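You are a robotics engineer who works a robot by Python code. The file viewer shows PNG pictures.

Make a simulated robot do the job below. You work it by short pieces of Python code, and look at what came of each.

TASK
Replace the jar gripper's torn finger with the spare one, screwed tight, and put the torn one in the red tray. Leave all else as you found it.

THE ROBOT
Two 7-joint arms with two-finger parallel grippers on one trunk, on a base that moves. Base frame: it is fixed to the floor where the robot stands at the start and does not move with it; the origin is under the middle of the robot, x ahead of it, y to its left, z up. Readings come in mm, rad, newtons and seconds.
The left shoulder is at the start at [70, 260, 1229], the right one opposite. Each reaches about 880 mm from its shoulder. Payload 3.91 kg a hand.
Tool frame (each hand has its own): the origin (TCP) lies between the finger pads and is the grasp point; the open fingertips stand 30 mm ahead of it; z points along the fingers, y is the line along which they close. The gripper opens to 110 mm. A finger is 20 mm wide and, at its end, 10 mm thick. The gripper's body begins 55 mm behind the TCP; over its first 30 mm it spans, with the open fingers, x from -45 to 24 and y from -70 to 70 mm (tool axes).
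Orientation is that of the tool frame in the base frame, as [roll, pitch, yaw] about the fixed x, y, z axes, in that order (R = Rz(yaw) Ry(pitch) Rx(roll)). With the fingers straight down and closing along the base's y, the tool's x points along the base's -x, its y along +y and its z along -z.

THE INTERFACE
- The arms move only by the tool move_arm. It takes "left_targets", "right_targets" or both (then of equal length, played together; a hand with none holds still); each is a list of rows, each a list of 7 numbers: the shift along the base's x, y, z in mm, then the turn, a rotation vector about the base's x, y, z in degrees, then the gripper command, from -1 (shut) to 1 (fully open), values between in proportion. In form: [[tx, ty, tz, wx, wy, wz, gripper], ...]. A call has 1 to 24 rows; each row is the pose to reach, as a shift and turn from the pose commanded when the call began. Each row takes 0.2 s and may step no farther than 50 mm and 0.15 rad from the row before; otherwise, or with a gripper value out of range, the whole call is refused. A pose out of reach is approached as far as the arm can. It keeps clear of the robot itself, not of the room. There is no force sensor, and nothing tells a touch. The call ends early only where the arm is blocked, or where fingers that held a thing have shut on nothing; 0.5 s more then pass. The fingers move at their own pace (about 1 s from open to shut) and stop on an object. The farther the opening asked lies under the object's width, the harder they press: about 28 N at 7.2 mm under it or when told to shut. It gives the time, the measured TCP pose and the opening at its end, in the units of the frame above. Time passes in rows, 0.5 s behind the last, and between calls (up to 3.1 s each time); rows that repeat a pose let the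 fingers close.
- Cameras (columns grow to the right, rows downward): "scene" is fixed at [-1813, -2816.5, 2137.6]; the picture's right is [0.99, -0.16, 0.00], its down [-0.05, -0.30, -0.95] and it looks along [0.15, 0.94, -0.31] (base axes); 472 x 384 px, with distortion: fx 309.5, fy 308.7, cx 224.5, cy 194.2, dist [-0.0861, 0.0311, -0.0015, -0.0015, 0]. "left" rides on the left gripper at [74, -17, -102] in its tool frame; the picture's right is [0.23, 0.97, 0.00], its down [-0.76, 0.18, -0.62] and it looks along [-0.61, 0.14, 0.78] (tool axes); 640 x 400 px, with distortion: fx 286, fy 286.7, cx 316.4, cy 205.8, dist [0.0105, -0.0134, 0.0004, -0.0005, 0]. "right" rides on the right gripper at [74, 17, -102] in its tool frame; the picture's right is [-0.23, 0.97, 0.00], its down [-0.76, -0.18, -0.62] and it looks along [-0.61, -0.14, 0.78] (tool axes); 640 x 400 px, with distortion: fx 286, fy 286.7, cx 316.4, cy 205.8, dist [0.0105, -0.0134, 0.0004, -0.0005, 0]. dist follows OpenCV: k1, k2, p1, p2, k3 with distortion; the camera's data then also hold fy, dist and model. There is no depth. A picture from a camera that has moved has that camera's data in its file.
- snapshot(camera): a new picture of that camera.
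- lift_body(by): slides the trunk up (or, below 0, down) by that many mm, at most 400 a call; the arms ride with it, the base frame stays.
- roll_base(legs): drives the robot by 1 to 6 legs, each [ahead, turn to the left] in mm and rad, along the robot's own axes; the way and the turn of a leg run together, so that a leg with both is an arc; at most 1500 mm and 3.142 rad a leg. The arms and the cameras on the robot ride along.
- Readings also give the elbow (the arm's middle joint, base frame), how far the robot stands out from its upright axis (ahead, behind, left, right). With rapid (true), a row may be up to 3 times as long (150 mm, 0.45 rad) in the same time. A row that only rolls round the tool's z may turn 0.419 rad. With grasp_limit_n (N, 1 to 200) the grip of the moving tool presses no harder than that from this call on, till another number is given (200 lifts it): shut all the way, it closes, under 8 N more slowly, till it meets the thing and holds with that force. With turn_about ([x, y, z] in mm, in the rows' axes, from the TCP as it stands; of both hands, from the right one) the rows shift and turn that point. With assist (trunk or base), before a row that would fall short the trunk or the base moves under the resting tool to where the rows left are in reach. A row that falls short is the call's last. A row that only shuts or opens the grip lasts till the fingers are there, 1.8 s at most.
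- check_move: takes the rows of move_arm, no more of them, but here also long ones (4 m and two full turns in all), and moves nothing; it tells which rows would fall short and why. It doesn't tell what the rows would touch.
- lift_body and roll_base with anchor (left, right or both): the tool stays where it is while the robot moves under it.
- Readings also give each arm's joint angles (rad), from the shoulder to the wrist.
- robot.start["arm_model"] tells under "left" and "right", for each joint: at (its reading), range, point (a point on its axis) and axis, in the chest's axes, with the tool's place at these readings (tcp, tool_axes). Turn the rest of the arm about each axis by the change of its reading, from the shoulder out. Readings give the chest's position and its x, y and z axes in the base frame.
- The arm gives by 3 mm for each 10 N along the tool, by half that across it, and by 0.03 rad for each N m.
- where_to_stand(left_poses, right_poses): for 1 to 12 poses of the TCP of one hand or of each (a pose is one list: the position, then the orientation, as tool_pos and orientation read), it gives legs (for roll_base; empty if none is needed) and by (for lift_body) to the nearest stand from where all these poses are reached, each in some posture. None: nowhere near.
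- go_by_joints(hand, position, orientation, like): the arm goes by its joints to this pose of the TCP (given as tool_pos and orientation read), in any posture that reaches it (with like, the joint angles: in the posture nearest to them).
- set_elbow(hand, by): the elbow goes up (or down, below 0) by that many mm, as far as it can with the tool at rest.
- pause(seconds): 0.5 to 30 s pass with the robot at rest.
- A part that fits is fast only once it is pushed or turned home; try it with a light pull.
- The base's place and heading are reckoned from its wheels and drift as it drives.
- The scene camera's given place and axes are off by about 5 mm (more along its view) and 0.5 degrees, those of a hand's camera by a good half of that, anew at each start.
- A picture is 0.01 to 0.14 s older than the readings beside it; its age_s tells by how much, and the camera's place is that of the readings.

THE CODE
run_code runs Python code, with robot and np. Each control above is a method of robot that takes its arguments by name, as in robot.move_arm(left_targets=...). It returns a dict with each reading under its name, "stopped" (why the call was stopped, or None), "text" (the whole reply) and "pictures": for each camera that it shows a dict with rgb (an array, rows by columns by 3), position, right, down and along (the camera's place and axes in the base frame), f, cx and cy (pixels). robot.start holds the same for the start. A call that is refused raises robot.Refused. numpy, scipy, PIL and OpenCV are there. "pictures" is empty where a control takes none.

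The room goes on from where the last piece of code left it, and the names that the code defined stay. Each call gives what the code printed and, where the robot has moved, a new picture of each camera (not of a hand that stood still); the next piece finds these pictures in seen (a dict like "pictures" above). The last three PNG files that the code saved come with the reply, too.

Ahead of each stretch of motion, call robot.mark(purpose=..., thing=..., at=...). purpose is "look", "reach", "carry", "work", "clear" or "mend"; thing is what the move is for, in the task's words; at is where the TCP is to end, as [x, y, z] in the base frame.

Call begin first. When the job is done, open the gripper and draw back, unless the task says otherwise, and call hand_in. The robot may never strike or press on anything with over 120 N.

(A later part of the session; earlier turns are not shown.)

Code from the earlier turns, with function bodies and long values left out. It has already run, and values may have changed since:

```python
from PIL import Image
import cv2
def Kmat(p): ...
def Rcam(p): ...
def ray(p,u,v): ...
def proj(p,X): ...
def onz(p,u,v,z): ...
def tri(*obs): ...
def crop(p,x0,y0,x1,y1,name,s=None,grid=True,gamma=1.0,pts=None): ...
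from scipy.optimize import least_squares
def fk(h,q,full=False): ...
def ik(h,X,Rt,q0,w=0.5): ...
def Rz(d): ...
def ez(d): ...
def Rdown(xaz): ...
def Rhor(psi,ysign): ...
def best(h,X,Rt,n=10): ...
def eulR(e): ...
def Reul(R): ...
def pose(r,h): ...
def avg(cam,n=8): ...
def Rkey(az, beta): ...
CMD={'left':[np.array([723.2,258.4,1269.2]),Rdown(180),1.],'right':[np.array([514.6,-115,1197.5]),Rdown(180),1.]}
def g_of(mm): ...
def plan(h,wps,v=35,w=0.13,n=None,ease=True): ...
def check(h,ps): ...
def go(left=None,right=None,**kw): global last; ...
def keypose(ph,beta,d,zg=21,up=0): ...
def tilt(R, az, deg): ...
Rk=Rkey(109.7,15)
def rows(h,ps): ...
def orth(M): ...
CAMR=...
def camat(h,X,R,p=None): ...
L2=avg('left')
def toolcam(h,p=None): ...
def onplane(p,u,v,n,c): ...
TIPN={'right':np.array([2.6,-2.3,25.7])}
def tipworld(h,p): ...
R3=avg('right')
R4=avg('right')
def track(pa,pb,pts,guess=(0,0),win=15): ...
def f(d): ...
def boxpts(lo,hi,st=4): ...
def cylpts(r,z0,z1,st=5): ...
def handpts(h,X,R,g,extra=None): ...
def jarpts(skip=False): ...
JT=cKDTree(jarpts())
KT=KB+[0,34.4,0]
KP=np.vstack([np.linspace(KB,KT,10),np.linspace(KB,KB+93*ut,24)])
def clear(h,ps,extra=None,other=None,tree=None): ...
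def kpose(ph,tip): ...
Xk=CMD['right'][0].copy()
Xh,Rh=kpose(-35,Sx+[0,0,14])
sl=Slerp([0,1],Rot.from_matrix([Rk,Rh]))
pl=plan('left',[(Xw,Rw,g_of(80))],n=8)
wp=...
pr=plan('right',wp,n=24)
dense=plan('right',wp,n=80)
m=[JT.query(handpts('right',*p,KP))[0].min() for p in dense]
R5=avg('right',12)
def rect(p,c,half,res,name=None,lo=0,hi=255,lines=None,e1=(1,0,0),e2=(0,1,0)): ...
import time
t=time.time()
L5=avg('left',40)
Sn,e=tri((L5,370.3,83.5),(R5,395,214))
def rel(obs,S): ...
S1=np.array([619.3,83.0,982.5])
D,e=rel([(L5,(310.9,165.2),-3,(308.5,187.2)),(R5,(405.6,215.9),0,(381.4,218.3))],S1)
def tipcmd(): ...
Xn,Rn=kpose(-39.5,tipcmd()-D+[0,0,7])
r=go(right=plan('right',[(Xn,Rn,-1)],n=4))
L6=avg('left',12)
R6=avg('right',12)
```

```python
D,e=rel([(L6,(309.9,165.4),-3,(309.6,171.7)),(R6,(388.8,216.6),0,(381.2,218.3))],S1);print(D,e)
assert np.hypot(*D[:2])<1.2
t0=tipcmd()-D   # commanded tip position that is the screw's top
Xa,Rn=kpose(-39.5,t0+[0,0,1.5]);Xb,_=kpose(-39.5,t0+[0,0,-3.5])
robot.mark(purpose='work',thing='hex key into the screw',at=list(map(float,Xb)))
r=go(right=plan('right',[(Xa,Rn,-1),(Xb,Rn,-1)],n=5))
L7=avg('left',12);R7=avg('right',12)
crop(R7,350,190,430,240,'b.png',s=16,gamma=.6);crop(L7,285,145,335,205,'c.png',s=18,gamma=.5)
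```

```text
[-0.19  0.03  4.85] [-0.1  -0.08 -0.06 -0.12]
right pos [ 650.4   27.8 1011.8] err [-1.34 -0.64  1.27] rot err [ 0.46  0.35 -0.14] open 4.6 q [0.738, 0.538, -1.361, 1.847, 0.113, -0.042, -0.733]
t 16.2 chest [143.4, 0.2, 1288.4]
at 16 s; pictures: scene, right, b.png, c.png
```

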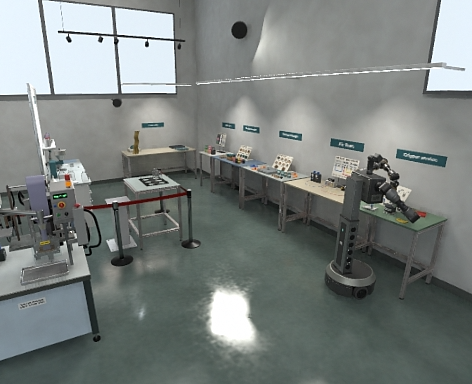

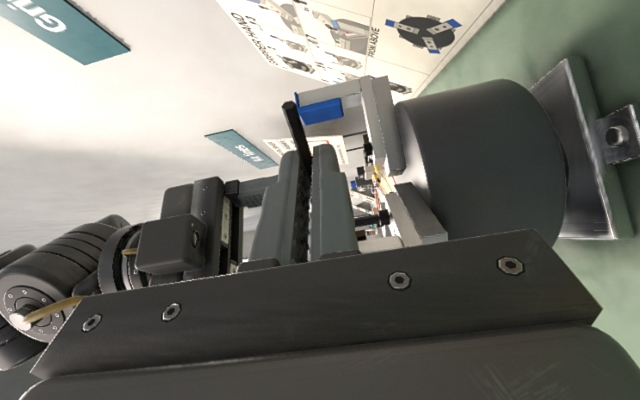

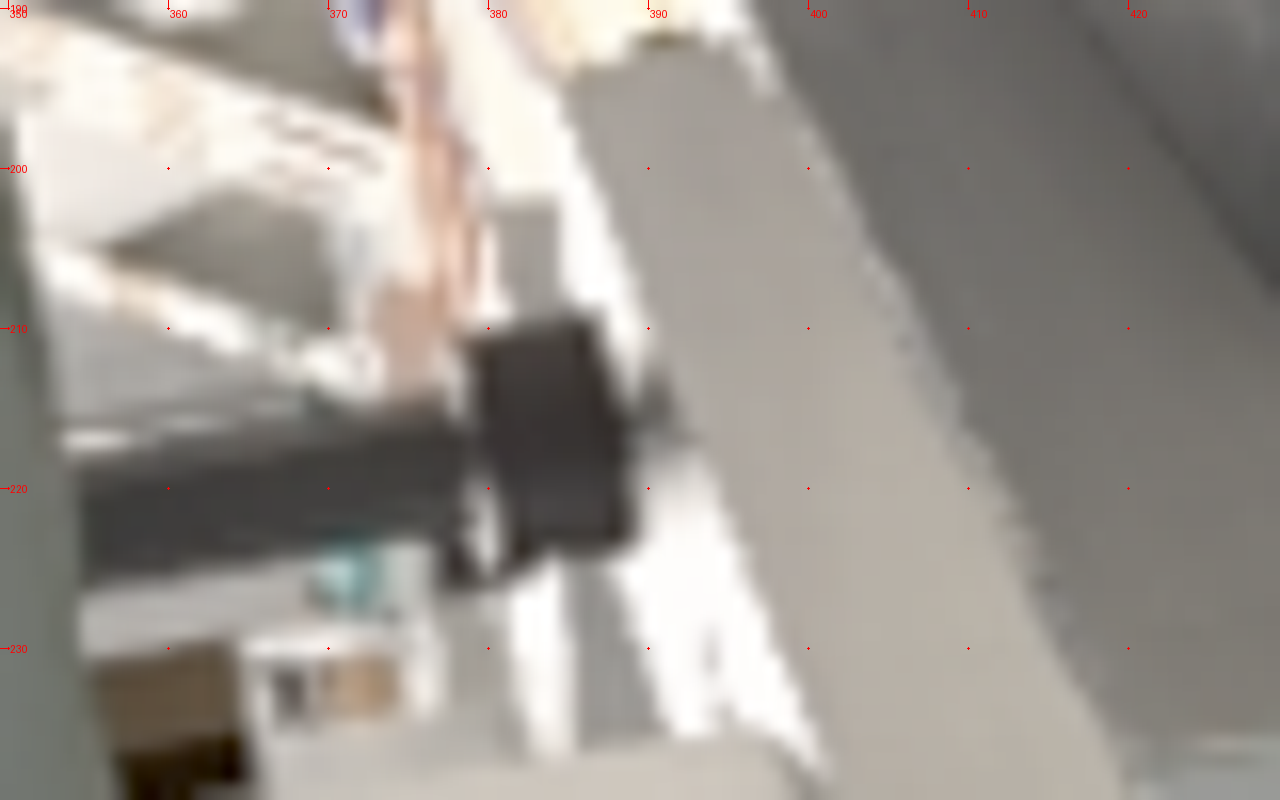

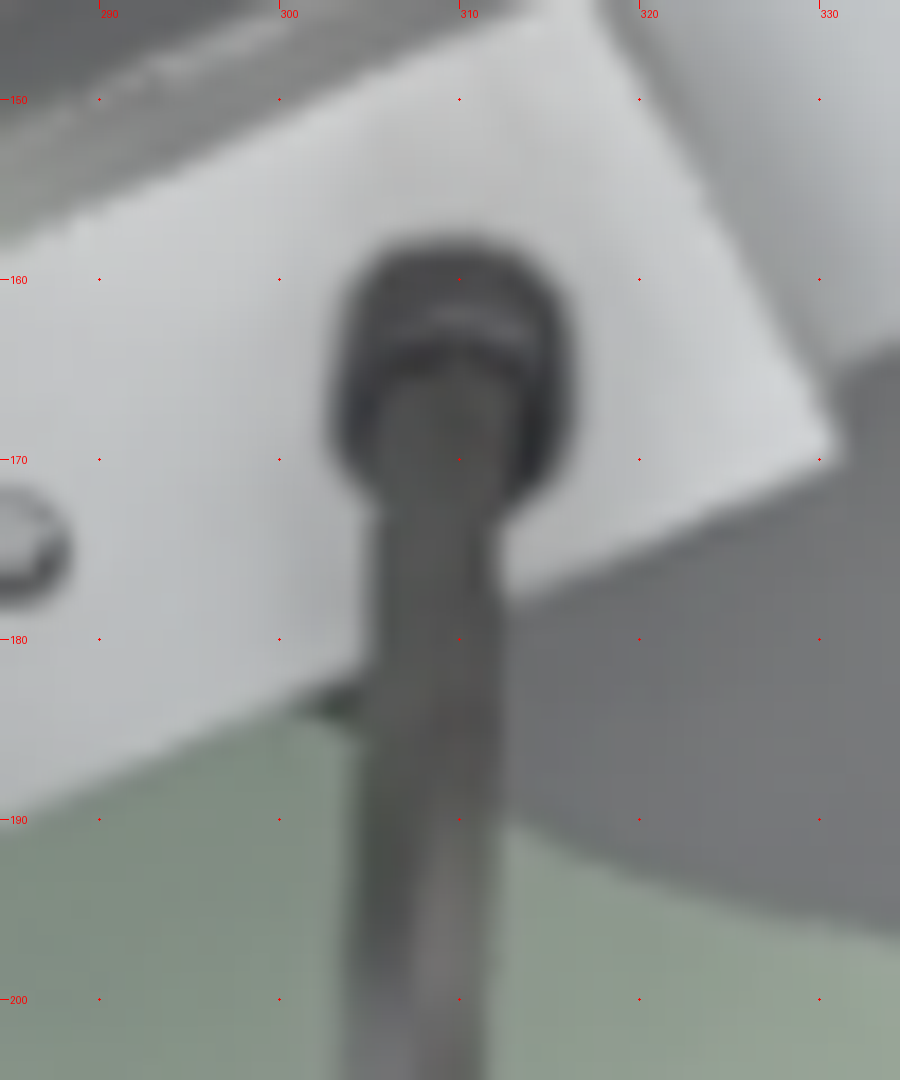

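```python
def lin(p): return (p['f32'].mean(2)/255.)**2.2
def barcenter(p,c,d,half,ts,dark=True):
    """centre offsets (px) of a bar through c along d, by strongest gradients on either side"""
    from scipy.ndimage import map_coordinates,gaussian_filter1d
    g=np.sqrt(p['f32'].mean(2));d=np.array(d,float)/np.linalg.norm(d);n=np.array([-d[1],d[0]]);s=np.arange(-half-2.5,half+2.5,.05);pr=0
    for t in ts:
        P=np.array(c)+t*d+s[:,None]*n;pr=pr+map_coordinates(g,[P[:,1],P[:,0]],order=3)
    gr=np.abs(gaussian_filter1d(pr,6,order=1));a=s[np.argmax(gr*(s<-half+2))];b=s[np.argmax(gr*(s>half-2))]
    return np.array(c)+n*(a+b)/2,round(b-a,2)
def keystate(p): print('long',barcenter(p,(292.5,116),(.36,.93),6.3,range(-5,6)),'short',barcenter(p,(360,221.7),(1,-.16),4,range(-3,4)))
for p in (R4,R5,R6,R7): keystate(p)
t0=t0+0.6*ez(40)
Xb,_=kpose(-39.5,t0+[0,0,-5])
r=go(right=plan('right',[(Xb,Rn,-1)],n=2))
L8=avg('left',12);R8=avg('right',12);keystate(R8)
crop(R8,350,190,430,240,'b.png',s=16,gamma=.6);crop(L8,285,145,335,205,'c.png',s=18,gamma=.5)
```

```text
long (array([291.29, 116.47]), np.float64(13.7)) short (array([359.98, 221.55]), np.float64(8.7))
long (array([292.45, 116.02]), np.float64(10.9)) short (array([359.98, 221.55]), np.float64(8.9))
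long (array([292.31, 116.07]), np.float64(11.0)) short (array([359.96, 221.48]), np.float64(8.55))
long (array([292.73, 115.91]), np.float64(10.9)) short (array([359.95, 221.4 ]), np.float64(8.5))
right pos [ 651.3   28.9 1009.7] err [-0.9   0.08  0.67] rot err [0.1  0.39 0.09] open 4.6 q [0.74, 0.536, -1.365, 1.841, 0.108, -0.04, -0.733]
t 16.9 chest [143.3, 0.1, 1288.3]
long (array([292.9 , 115.85]), np.float64(11.15)) short (array([359.94, 221.35]), np.float64(8.6))
at 17 s; pictures: scene, b.png, c.png
```

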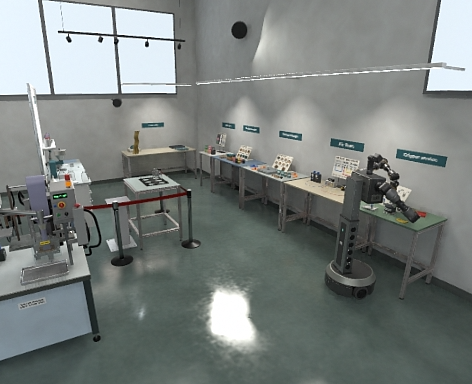

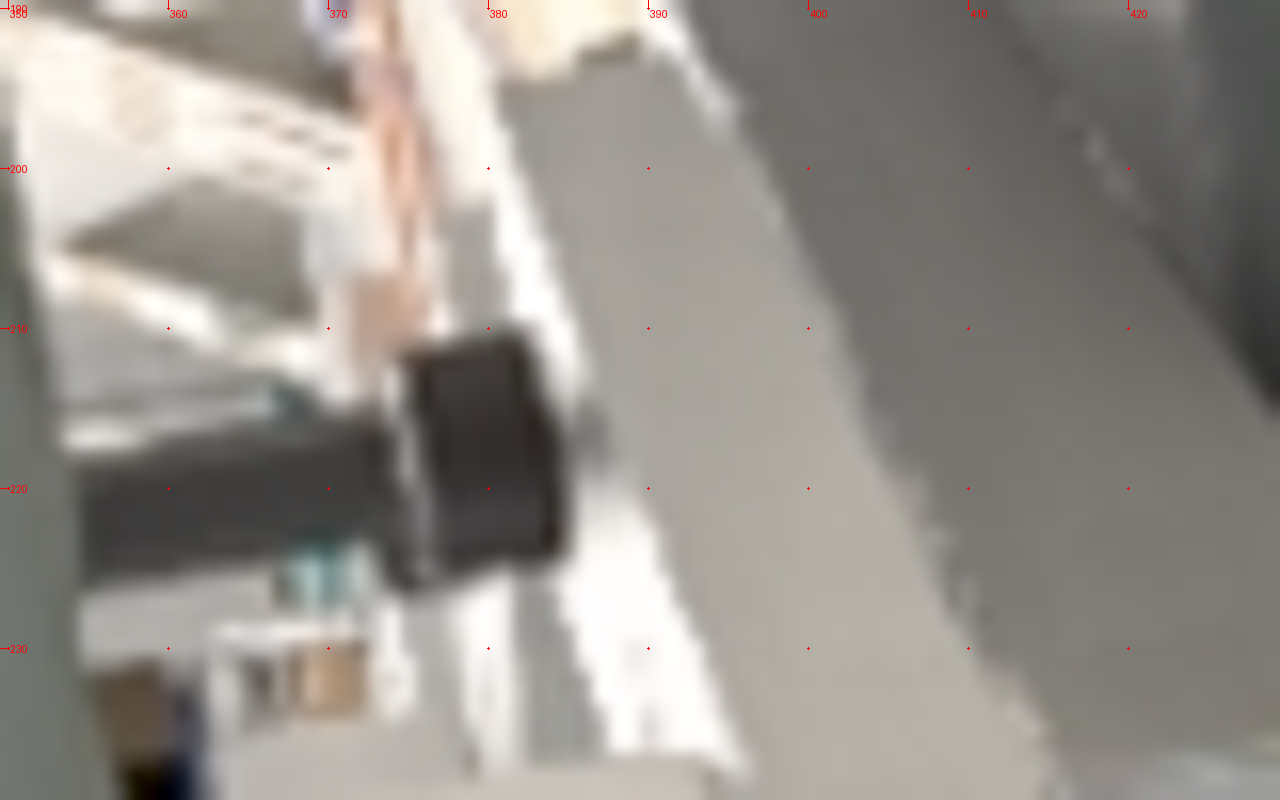

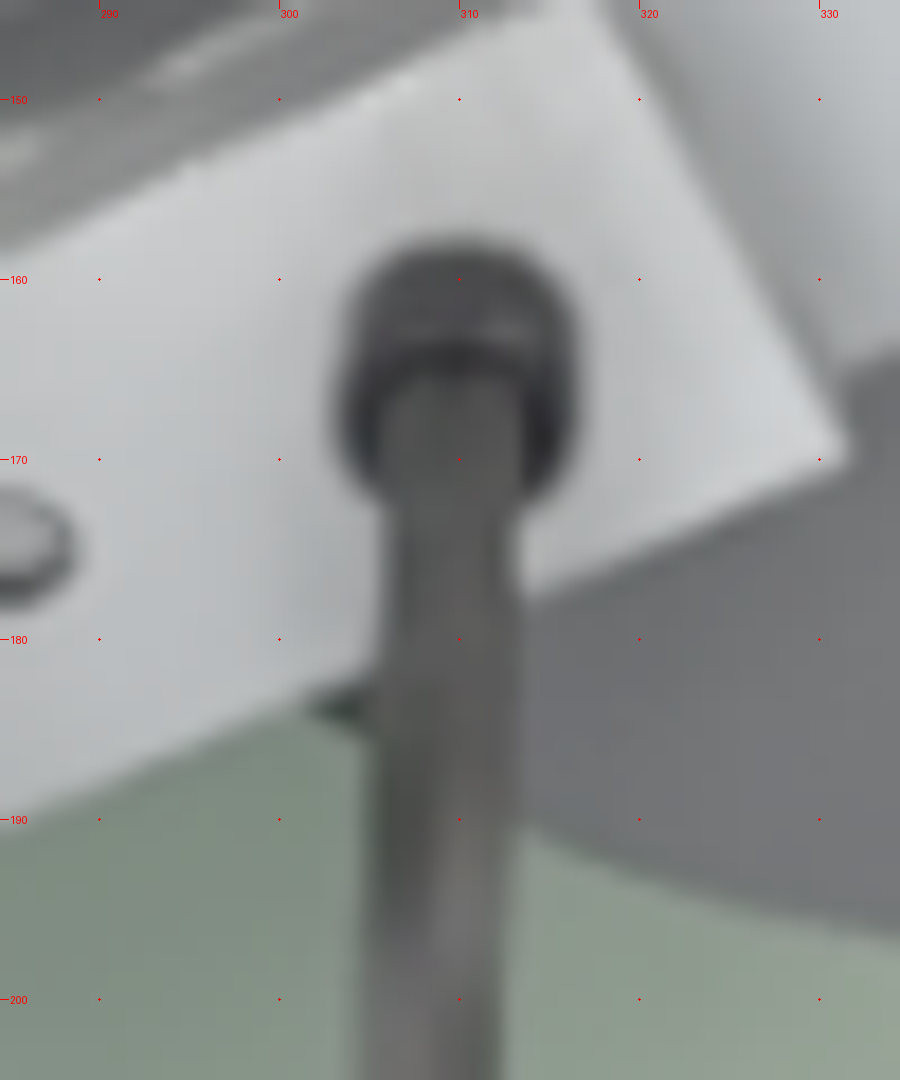

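```python
p=dict(R3);p['position']=R3['position']+[-5.29,-.84,-1.45];Rt=Rcam(p)@CAMR['right'].T
for uv in [(287.8,104.5),(381.2,218.3)]: print(Rt.T@(onz(p,*uv,871.5)-tipworld('right',p))+[0,0,29.7])
KT2=Rt.T@(onz(p,381.2,218.3,871.5)-tipworld('right',p))+[0,0,29.7]
KT=np.array([(KT2[0]*2+KT[0])/3,34.4,(KT2[2]*2+KT[2])/3]);print(KT)
tin=tipcmd();print(tin)
def arc(a,b,tip,step=4):
    n=int(np.ceil(abs(b-a)/step));return [(*kpose(ph,tip),-1) for ph in np.linspace(a,b,n+1)[1:]]
pr=arc(-39.5,-19.5,tin)
robot.mark(purpose='work',thing='screw of the torn finger',at=list(map(float,pr[-1][0])))
r=go(right=pr)
L9=avg('left',12);R9=avg('right',12);keystate(R9)
crop(R9,270,90,430,250,'b.png',s=7,gamma=.6);crop(L9,260,130,360,250,'c.png',s=9,gamma=.5)
```

```text
[35.45 -0.66 16.9 ]
[-56.59  32.79  41.72]
[-56.08  34.4   40.73]
[618.06  89.14 974.63]
right pos [ 668.3   45.3 1008.9] err [-2.47  1.16 -0.13] rot err [0.06 0.23 0.32] open 4.6 q [0.916, 0.464, -1.407, 1.56, -0.117, 0.415, -0.628]
t 18.3 chest [143.0, -0.2, 1288.4]
long (array([292.99, 115.81]), np.float64(10.95)) short (array([360.22, 223.08]), np.float64(8.5))
at 18 s; pictures: scene, right, b.png, c.png
```

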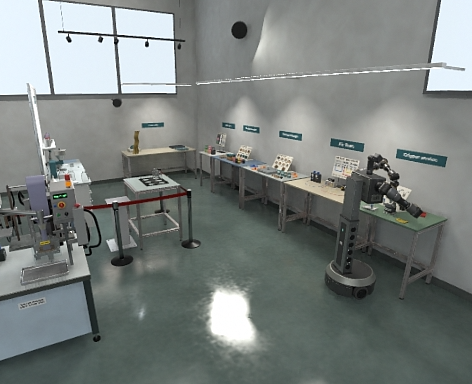

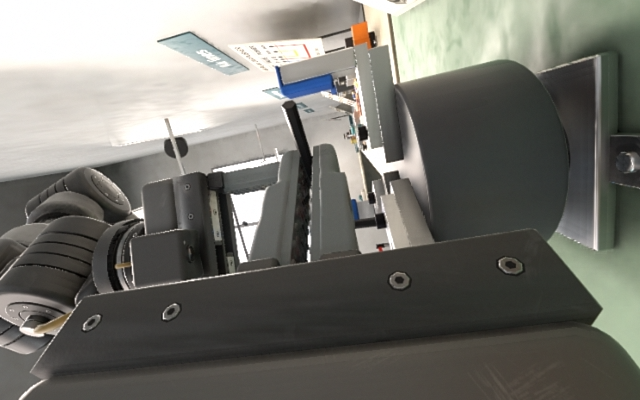

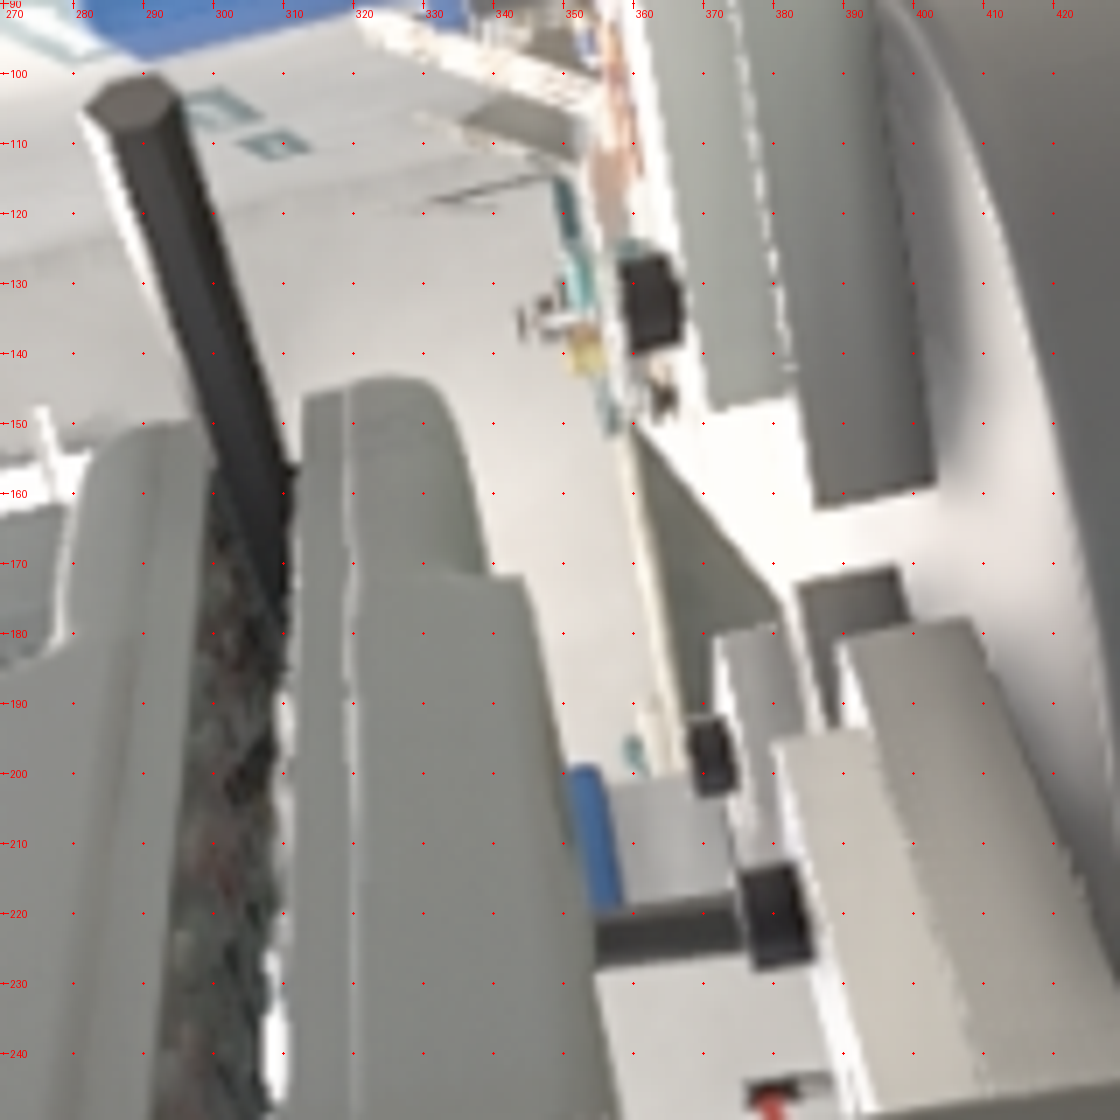

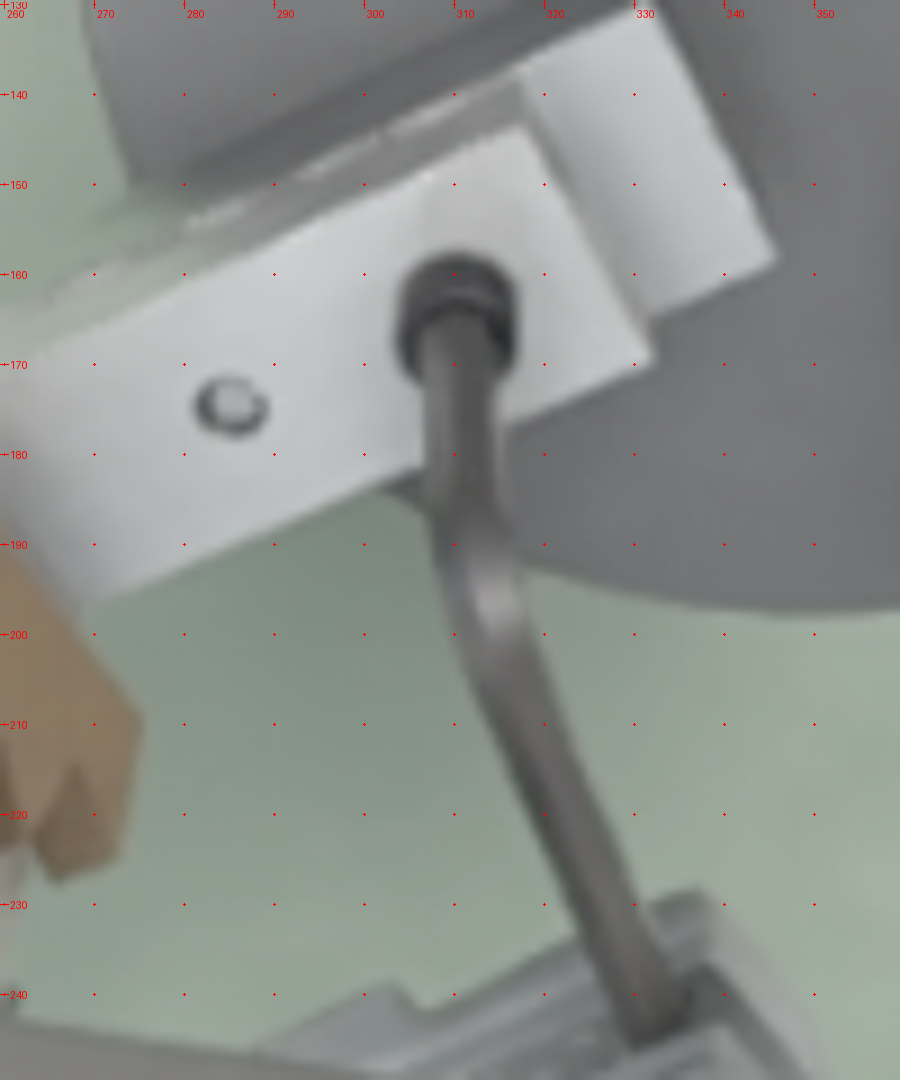

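```python
pr=arc(-19.5,17,tin,4)+arc(17,20.5,tin,2)
clear('right',pr,KP);check('right',pr)
robot.mark(purpose='work',thing='screw of the torn finger',at=list(map(float,pr[-1][0])))
r=go(right=pr)
L10=avg('left',12);R10=avg('right',12);keystate(R10)
crop(R10,270,90,430,250,'b.png',s=7,gamma=.6);crop(L10,260,130,400,250,'c.png',s=9,gamma=.5)
```

```text
right clearance jar/table/other hand
[[ 2  3  3  3  3  3  3  2  2  2  2  2]
 [80 80 80 80 80 80 80 80 80 80 80 80]
 [35 34 32 31 29 28 26 24 22 20 19 18]]
right every row is in reach
right pos [ 682.2   87.7 1008.7] err [-5.17 -0.85 -0.33] rot err [-0.31  0.7   0.82] open 4.6 q [1.215, -0.045, -1.798, 0.59, -0.272, 1.525, -0.667]
t 21.3 chest [142.4, -1.8, 1289.4]
long (array([292.34, 116.06]), np.float64(13.05)) short (array([360.21, 223.01]), np.float64(6.65))
at 21 s; pictures: scene, right, b.png, c.png
```

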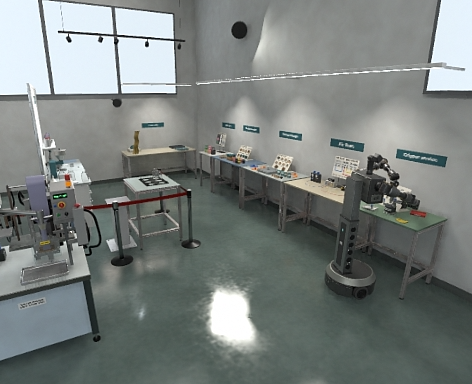

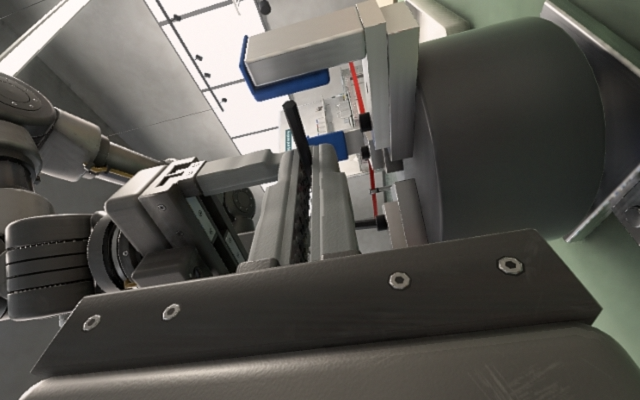

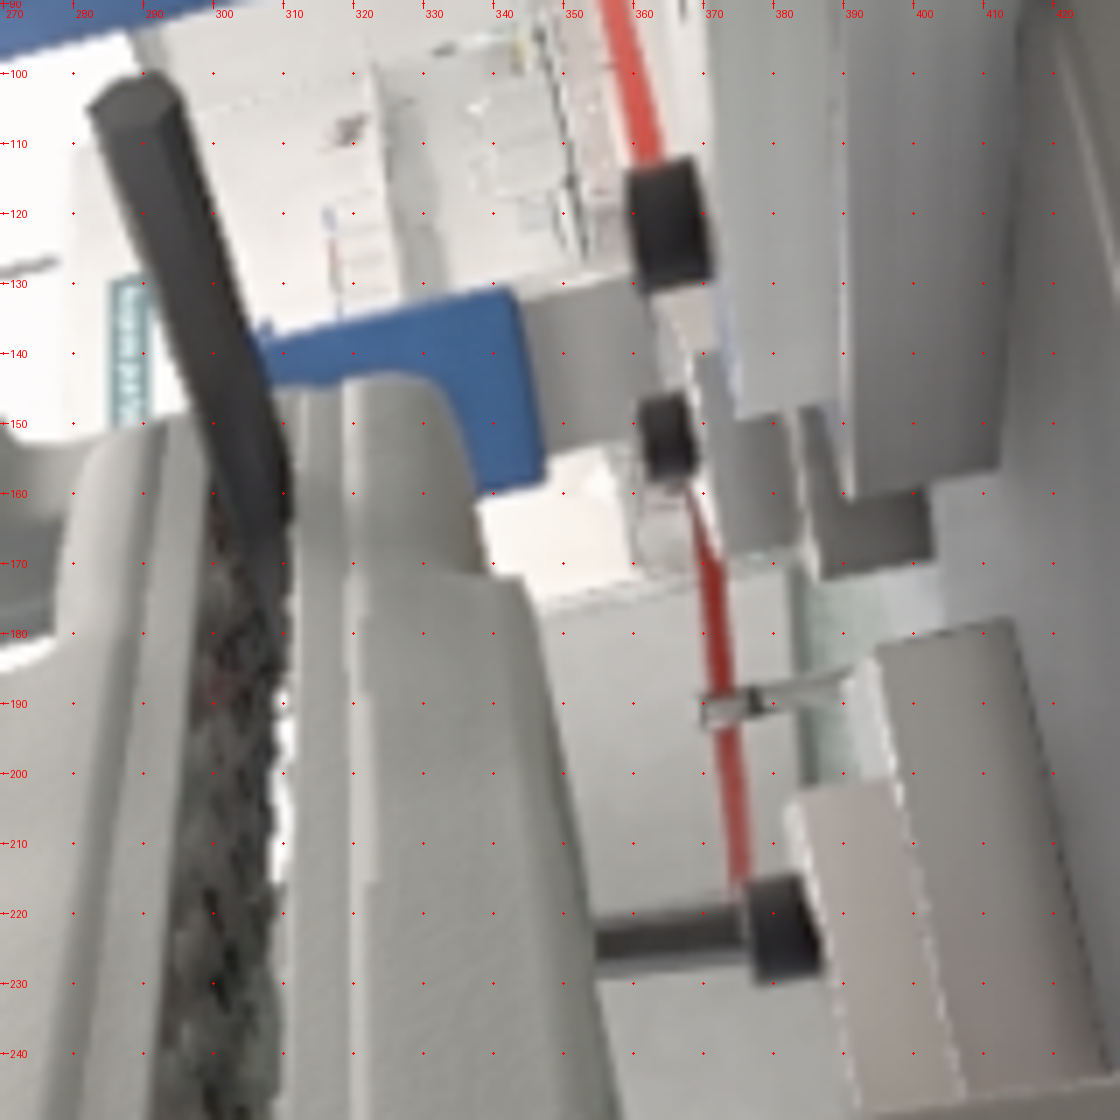

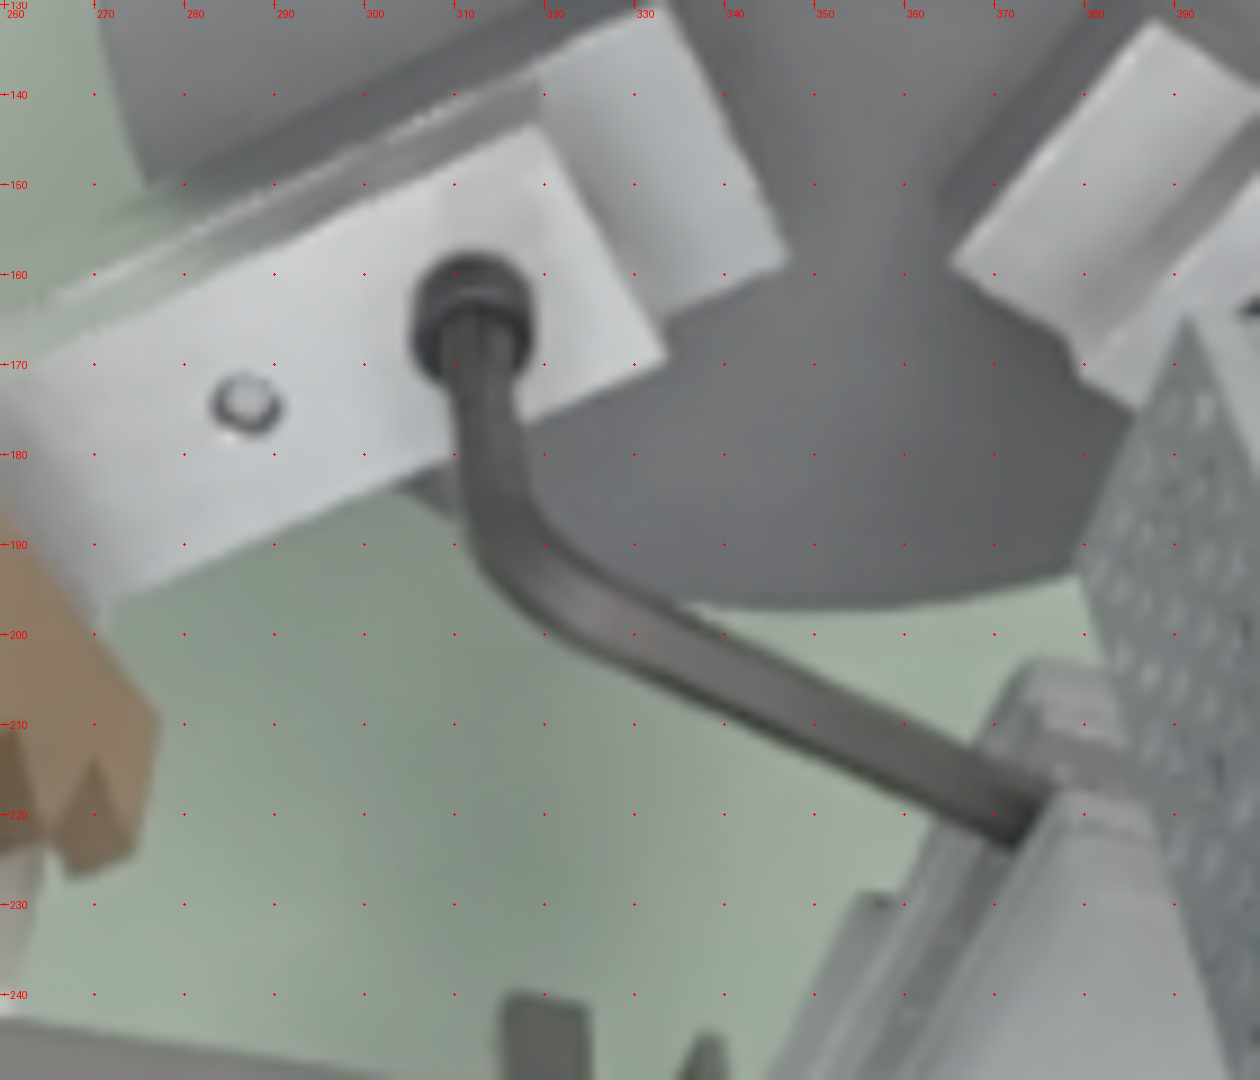

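```python
t1=tin+[-6,-1.7,0]
pr=[(*kpose(19.5,t1),-1),(*kpose(19,t1+[0,0,2]),-1),(*kpose(19,t1+[0,0,6]),-1),(*kpose(19,t1+[0,0,11]),-1),(*kpose(18,t1+[0,0,16]),-1)]
Xside,Rside=np.array([703,18,1024.]),Rhor(103,-1)
sv=list(CMD['right']);CMD['right']=list(pr[-1]);pr+=plan('right',[(Xside,Rside,-1)],v=20,w=.1);CMD['right']=sv
clear('right',pr,KP);print(proj(camat('right',Xside,Rside),S1))
robot.mark(purpose='clear',thing='hex key',at=list(map(float,Xside)))
r=go(right=pr)
L11=avg('left',30);R11=avg('right',12);keystate(R11)
crop(R11,270,90,430,250,'b.png',s=7,gamma=.6);crop(L11,200,110,440,230,'c.png',s=6,gamma=.6)
def dark_center(p,u,v,r=12,thr=None):
    g=p['f32'].mean(2)[int(v)-r:int(v)+r+1,int(u)-r:int(u)+r+1];hi=np.median(np.r_[g[0],g[-1],g[:,0],g[:,-1]])*.85;lo=hi*.4
    w=np.clip((hi-g)/(hi-lo),0,1);yy,xx=np.mgrid[-r:r+1,-r:r+1];w*=(xx**2+yy**2<=r*r)
    return np.array([int(u)+(w*xx).sum()/w.sum(),int(v)+(w*yy).sum()/w.sum()])
c=dark_center(L11,311,165);print(c,dark_center(L5,311,165))
Image.fromarray(np.hstack([rect(p,onz(p,*dark_center(p,311,165),979.5)+[0,0,3],8,.025,hi=60) for p in (L5,L11)])).save('a.png')
```

```text
right clearance jar/table/other hand
[[ 2  4  8 13 17 18 17 13 10 14]
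 [80 82 86 91 96 96 96 95 95 95]
 [16 17 17 17 18 25 40 47 56 61]]
[386.7  190.99]
right pos [ 702.1   17.1 1022.9] err [-0.9 -0.9 -1.1] rot err [ 0.13 -0.09  0.06] open 4.3 q [1.101, 0.382, -1.485, 1.213, -0.29, 0.93, -0.649]
t 23.7 chest [144.0, -0.0, 1287.7]
long (array([292.17, 116.13]), np.float64(12.0)) short (array([360.27, 223.4 ]), np.float64(7.45))
[310.12 165.37] [310.88 165.21]
at 24 s; pictures: scene, right, b.png, c.png, a.png
```

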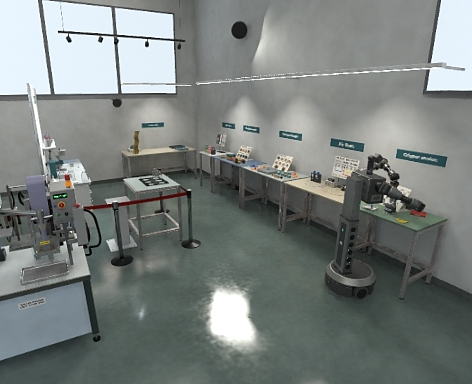

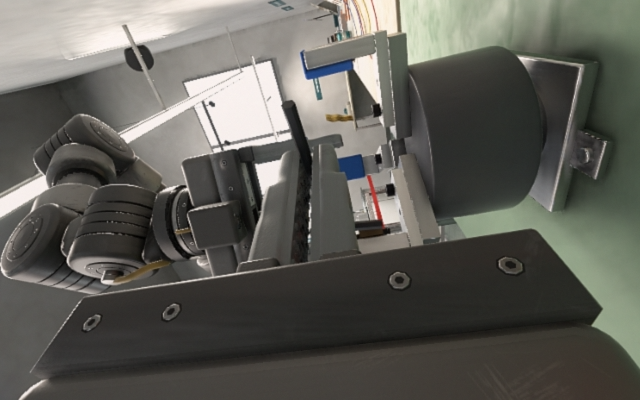

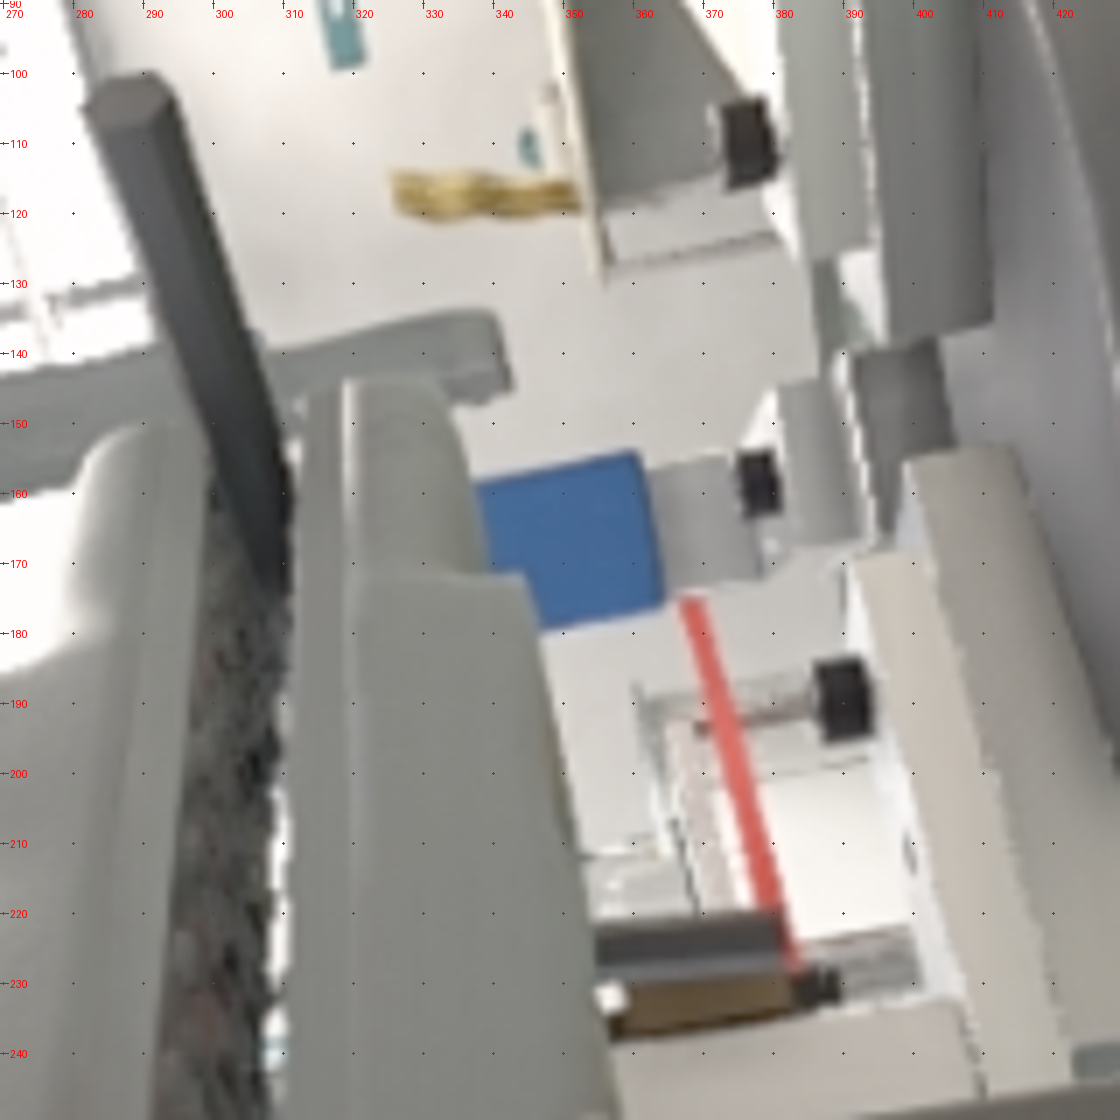

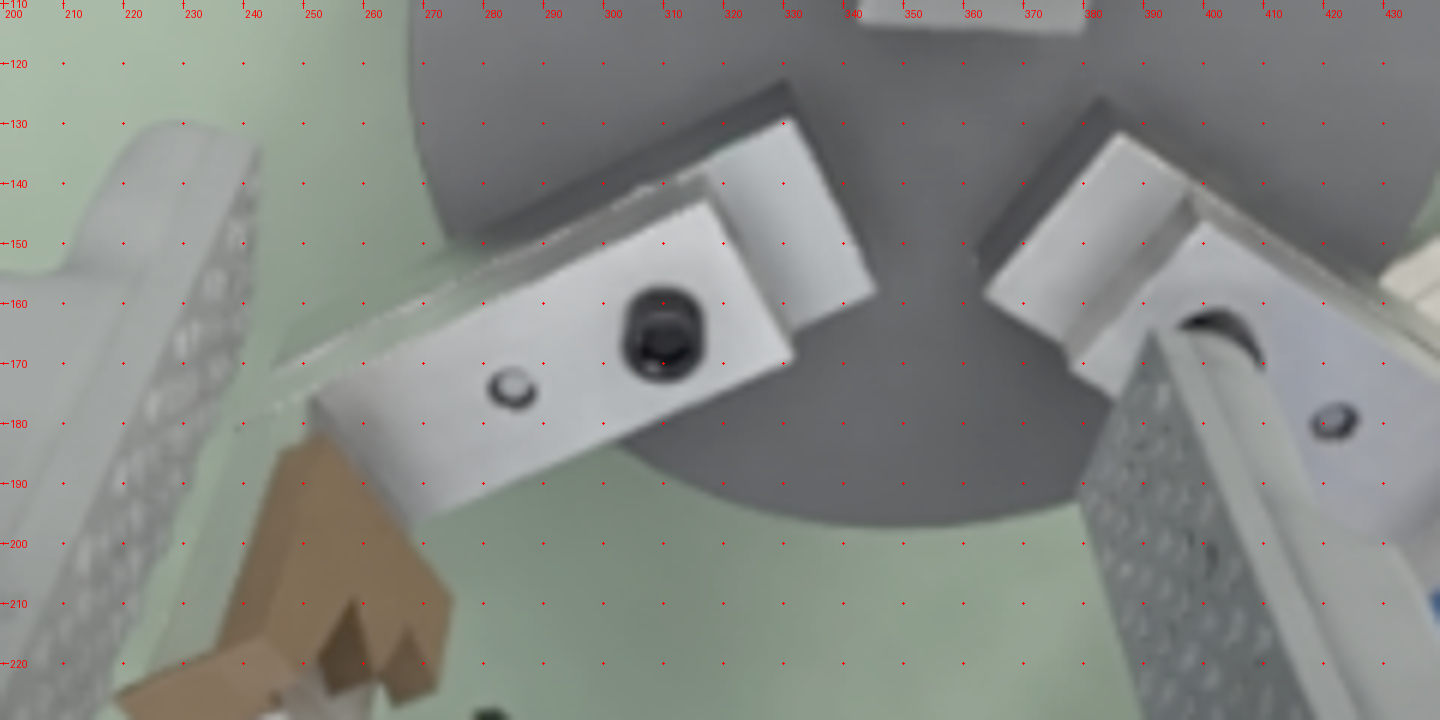

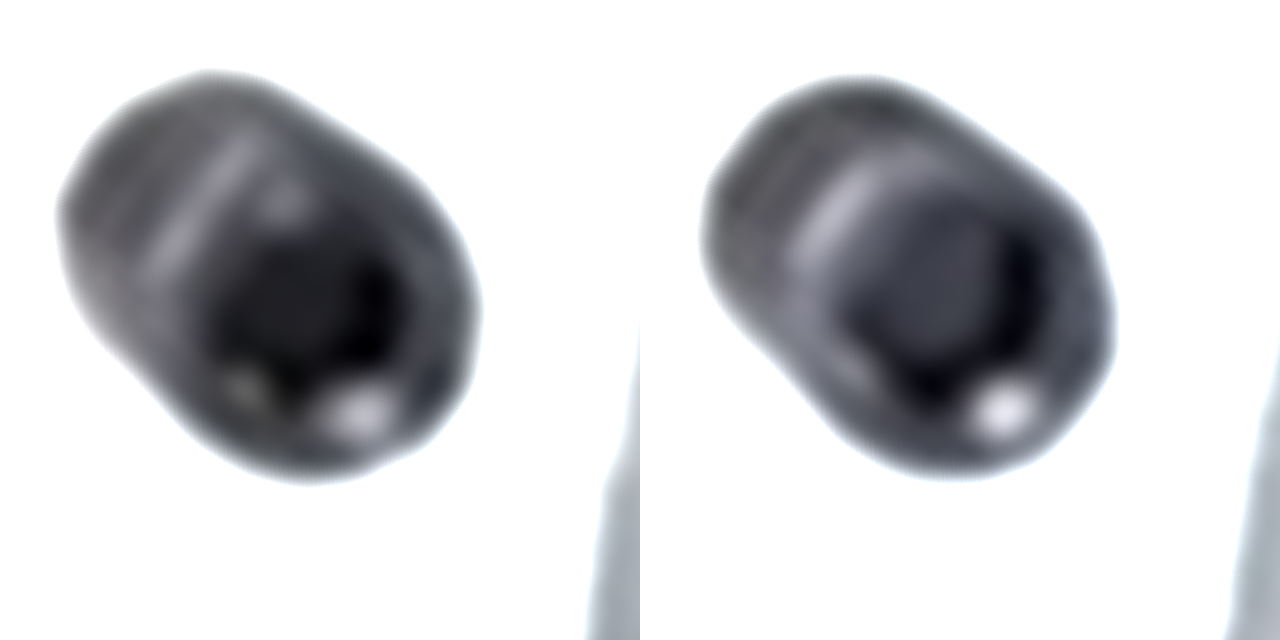

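```python
def side(ps,box,name,s,gamma=.6):
    ims=[]
    for p in ps: crop(p,*box,'t.jpg',s=s,gamma=gamma);ims.append(np.array(Image.open('t.jpg')))
    Image.fromarray(np.hstack(ims)).save(name)
side([R6,R9,R10,R11],(350,205,390,240),'a.png',10)
crop(L11,215,120,260,185,'b.png',s=14,gamma=.8);crop(L11,365,150,410,215,'c.png',s=14,gamma=.8)
TL=toolcam('left')
for z in (26,28,30,32,34): print(z,onz(TL,243,133.3,z),onz(TL,391.5,163.7,z),onz(TL,379,193,z))
```

```text
26 [  9.73 -38.18  26.  ] [10.36 37.25 26.  ] [-8.57 37.68 26.  ]
28 [  8.72 -38.51  28.  ] [ 9.36 38.1  28.  ] [-9.87 38.54 28.  ]
30 [  7.72 -38.83  30.  ] [ 8.37 38.95 30.  ] [-11.16  39.4   30.  ]
32 [  6.71 -39.16  32.  ] [ 7.37 39.8  32.  ] [-12.45  40.25  32.  ]
34 [  5.71 -39.48  34.  ] [ 6.37 40.65 34.  ] [-13.74  41.11  34.  ]
at 24 s; pictures: a.png, b.png, c.png
```

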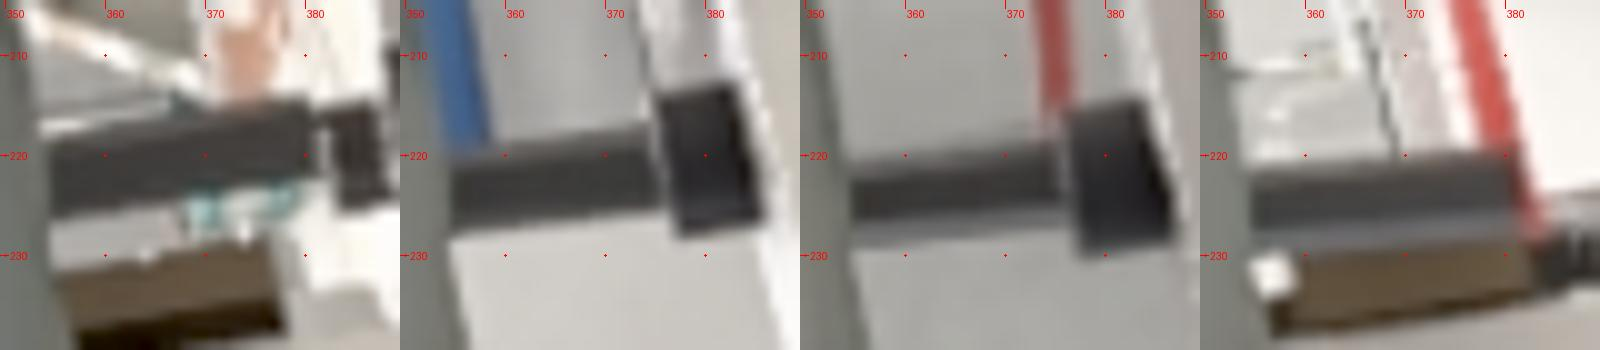

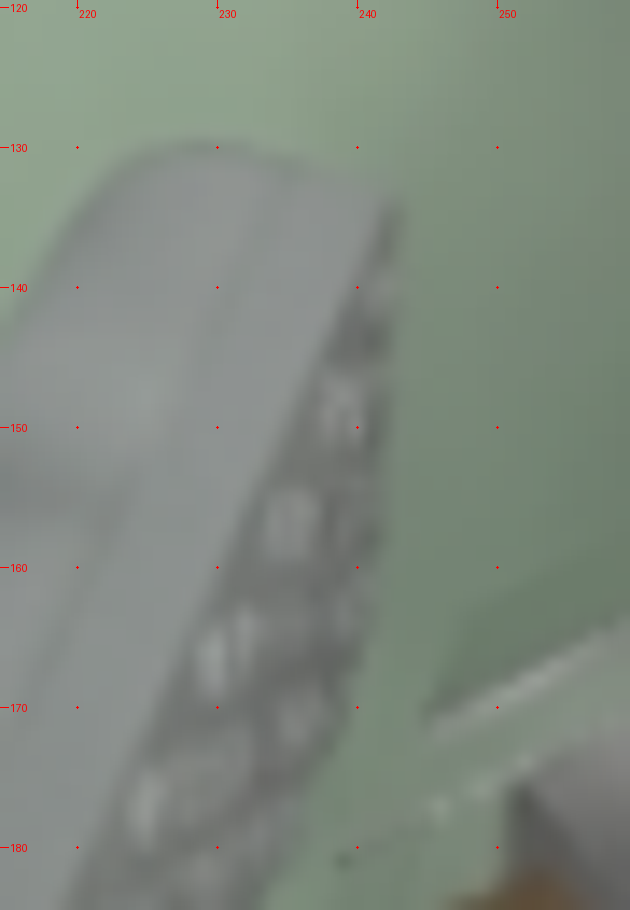

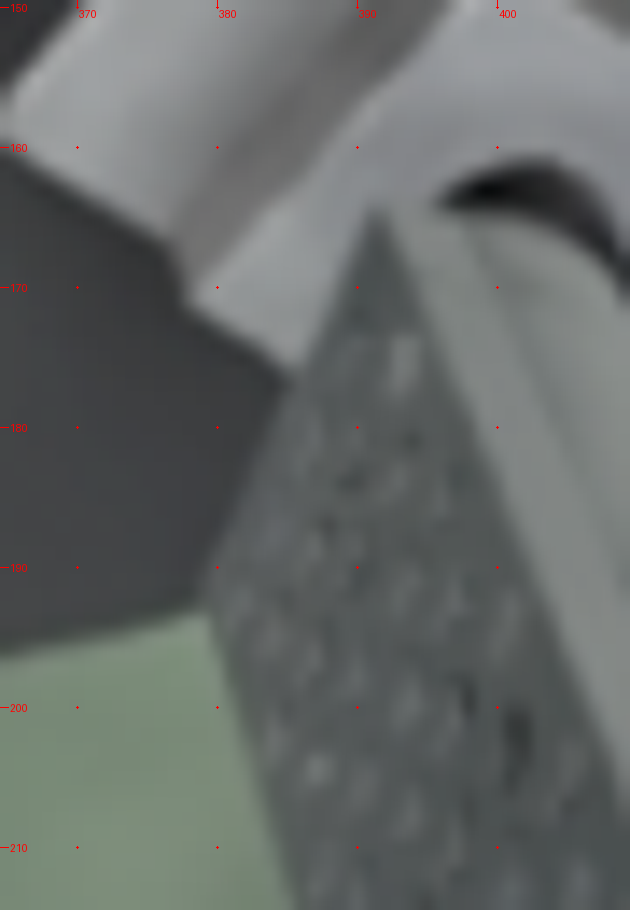

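```python
for z in (30,32,34): print(z,onz(TL,211.7,126.3,z),onz(TL,417.7,170.3,z))
cn=dark_center(L11,370,83,14)
for z in (976,978,980,982): print(z,onz(L11,*c,z),np.linalg.norm(onz(L11,*c,z)-onz(L11,*cn,z)))
print(tri((L2,*dark_center(L2,302,147,9)),(L11,*c)))
TIPN['left']=np.array([-2.9,0.35,32.5])
print(tipworld('left',L11),CMD['left'][0])
def rollrows(X,a,b,g,step=23.5,dz=0):
    n=int(np.ceil(abs(b-a)/step));return [(np.array(X)+[0,0,dz*(i+1)/n],Rdown(t),g) for i,t in enumerate(np.linspace(a,b,n+1)[1:])]
def then(h,ps,*a,**k):
    sv=list(CMD[h]);CMD[h]=list(ps[-1]);out=ps+plan(h,*a,**k);CMD[h]=sv;return out
sh=onz(L11,*c,978)-tipworld('left',L11);print(sh)
Xs=CMD['left'][0]+sh+[0,0,-2]      # fingertips 2 mm under the head's mid height
print(Xs)
G20=g_of(20)
pl=plan('left',[(Xs+[0,0,8],Rdown(105),G20)],n=4);pl+=rollrows(pl[-1][0],105,-168,G20)
clear('left',pl);check('left',pl)
robot.mark(purpose='reach',thing='screw of the torn finger',at=list(map(float,Xs)))
r=go(left=pl)
L12=avg('left',10);R12=avg('right',10)
crop(R12,330,140,430,240,'b.png',s=10,gamma=.6);crop(L12,260,110,380,210,'c.png',s=10,gamma=.6)
```

```text
30 [  7.89 -53.82  30.  ] [ 7.77 54.25 30.  ]
32 [  6.89 -54.37  32.  ] [ 6.76 55.33 32.  ]
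34 [  5.89 -54.92  34.  ] [ 5.76 56.41 34.  ]
976 [619.86  81.59 976.  ] 60.69218799959767
978 [618.94  82.35 978.  ] 59.94566662198887
980 [618.03  83.1  980.  ] 59.199145244380006
982 [617.12  83.85 982.  ] 58.45262386677121
(array([629.29,  73.3 , 955.15]), [0.44, 0.44])
[ 608.74   94.66 1003.82] [ 607.44   98.22 1037.  ]
[ 10.2  -12.31 -25.82]
[ 617.65   85.91 1009.18]
left clearance jar/table/other hand
[[ 23  22  17  14  14  14  13  11  13  11  13  14  14  14  13  11]
 [145 138 131 128 128 128 128 128 128 128 128 128 128 128 128 128]
 [ 64  52  40  34  32  33  33  46  59  64  57  45  32  33  32  35]]
left every row is in reach
left pos [ 616.5   84.4 1016.5] err [-1.15 -1.51 -0.68] rot err [-0.03 -0.01 -0.51] open 20.3 q [2.018, 0.073, -2.29, 1.906, -0.799, 0.222, -2.756]
t 27.4 chest [143.9, -0.0, 1287.8]
at 27 s; pictures: scene, left, b.png, c.png
```

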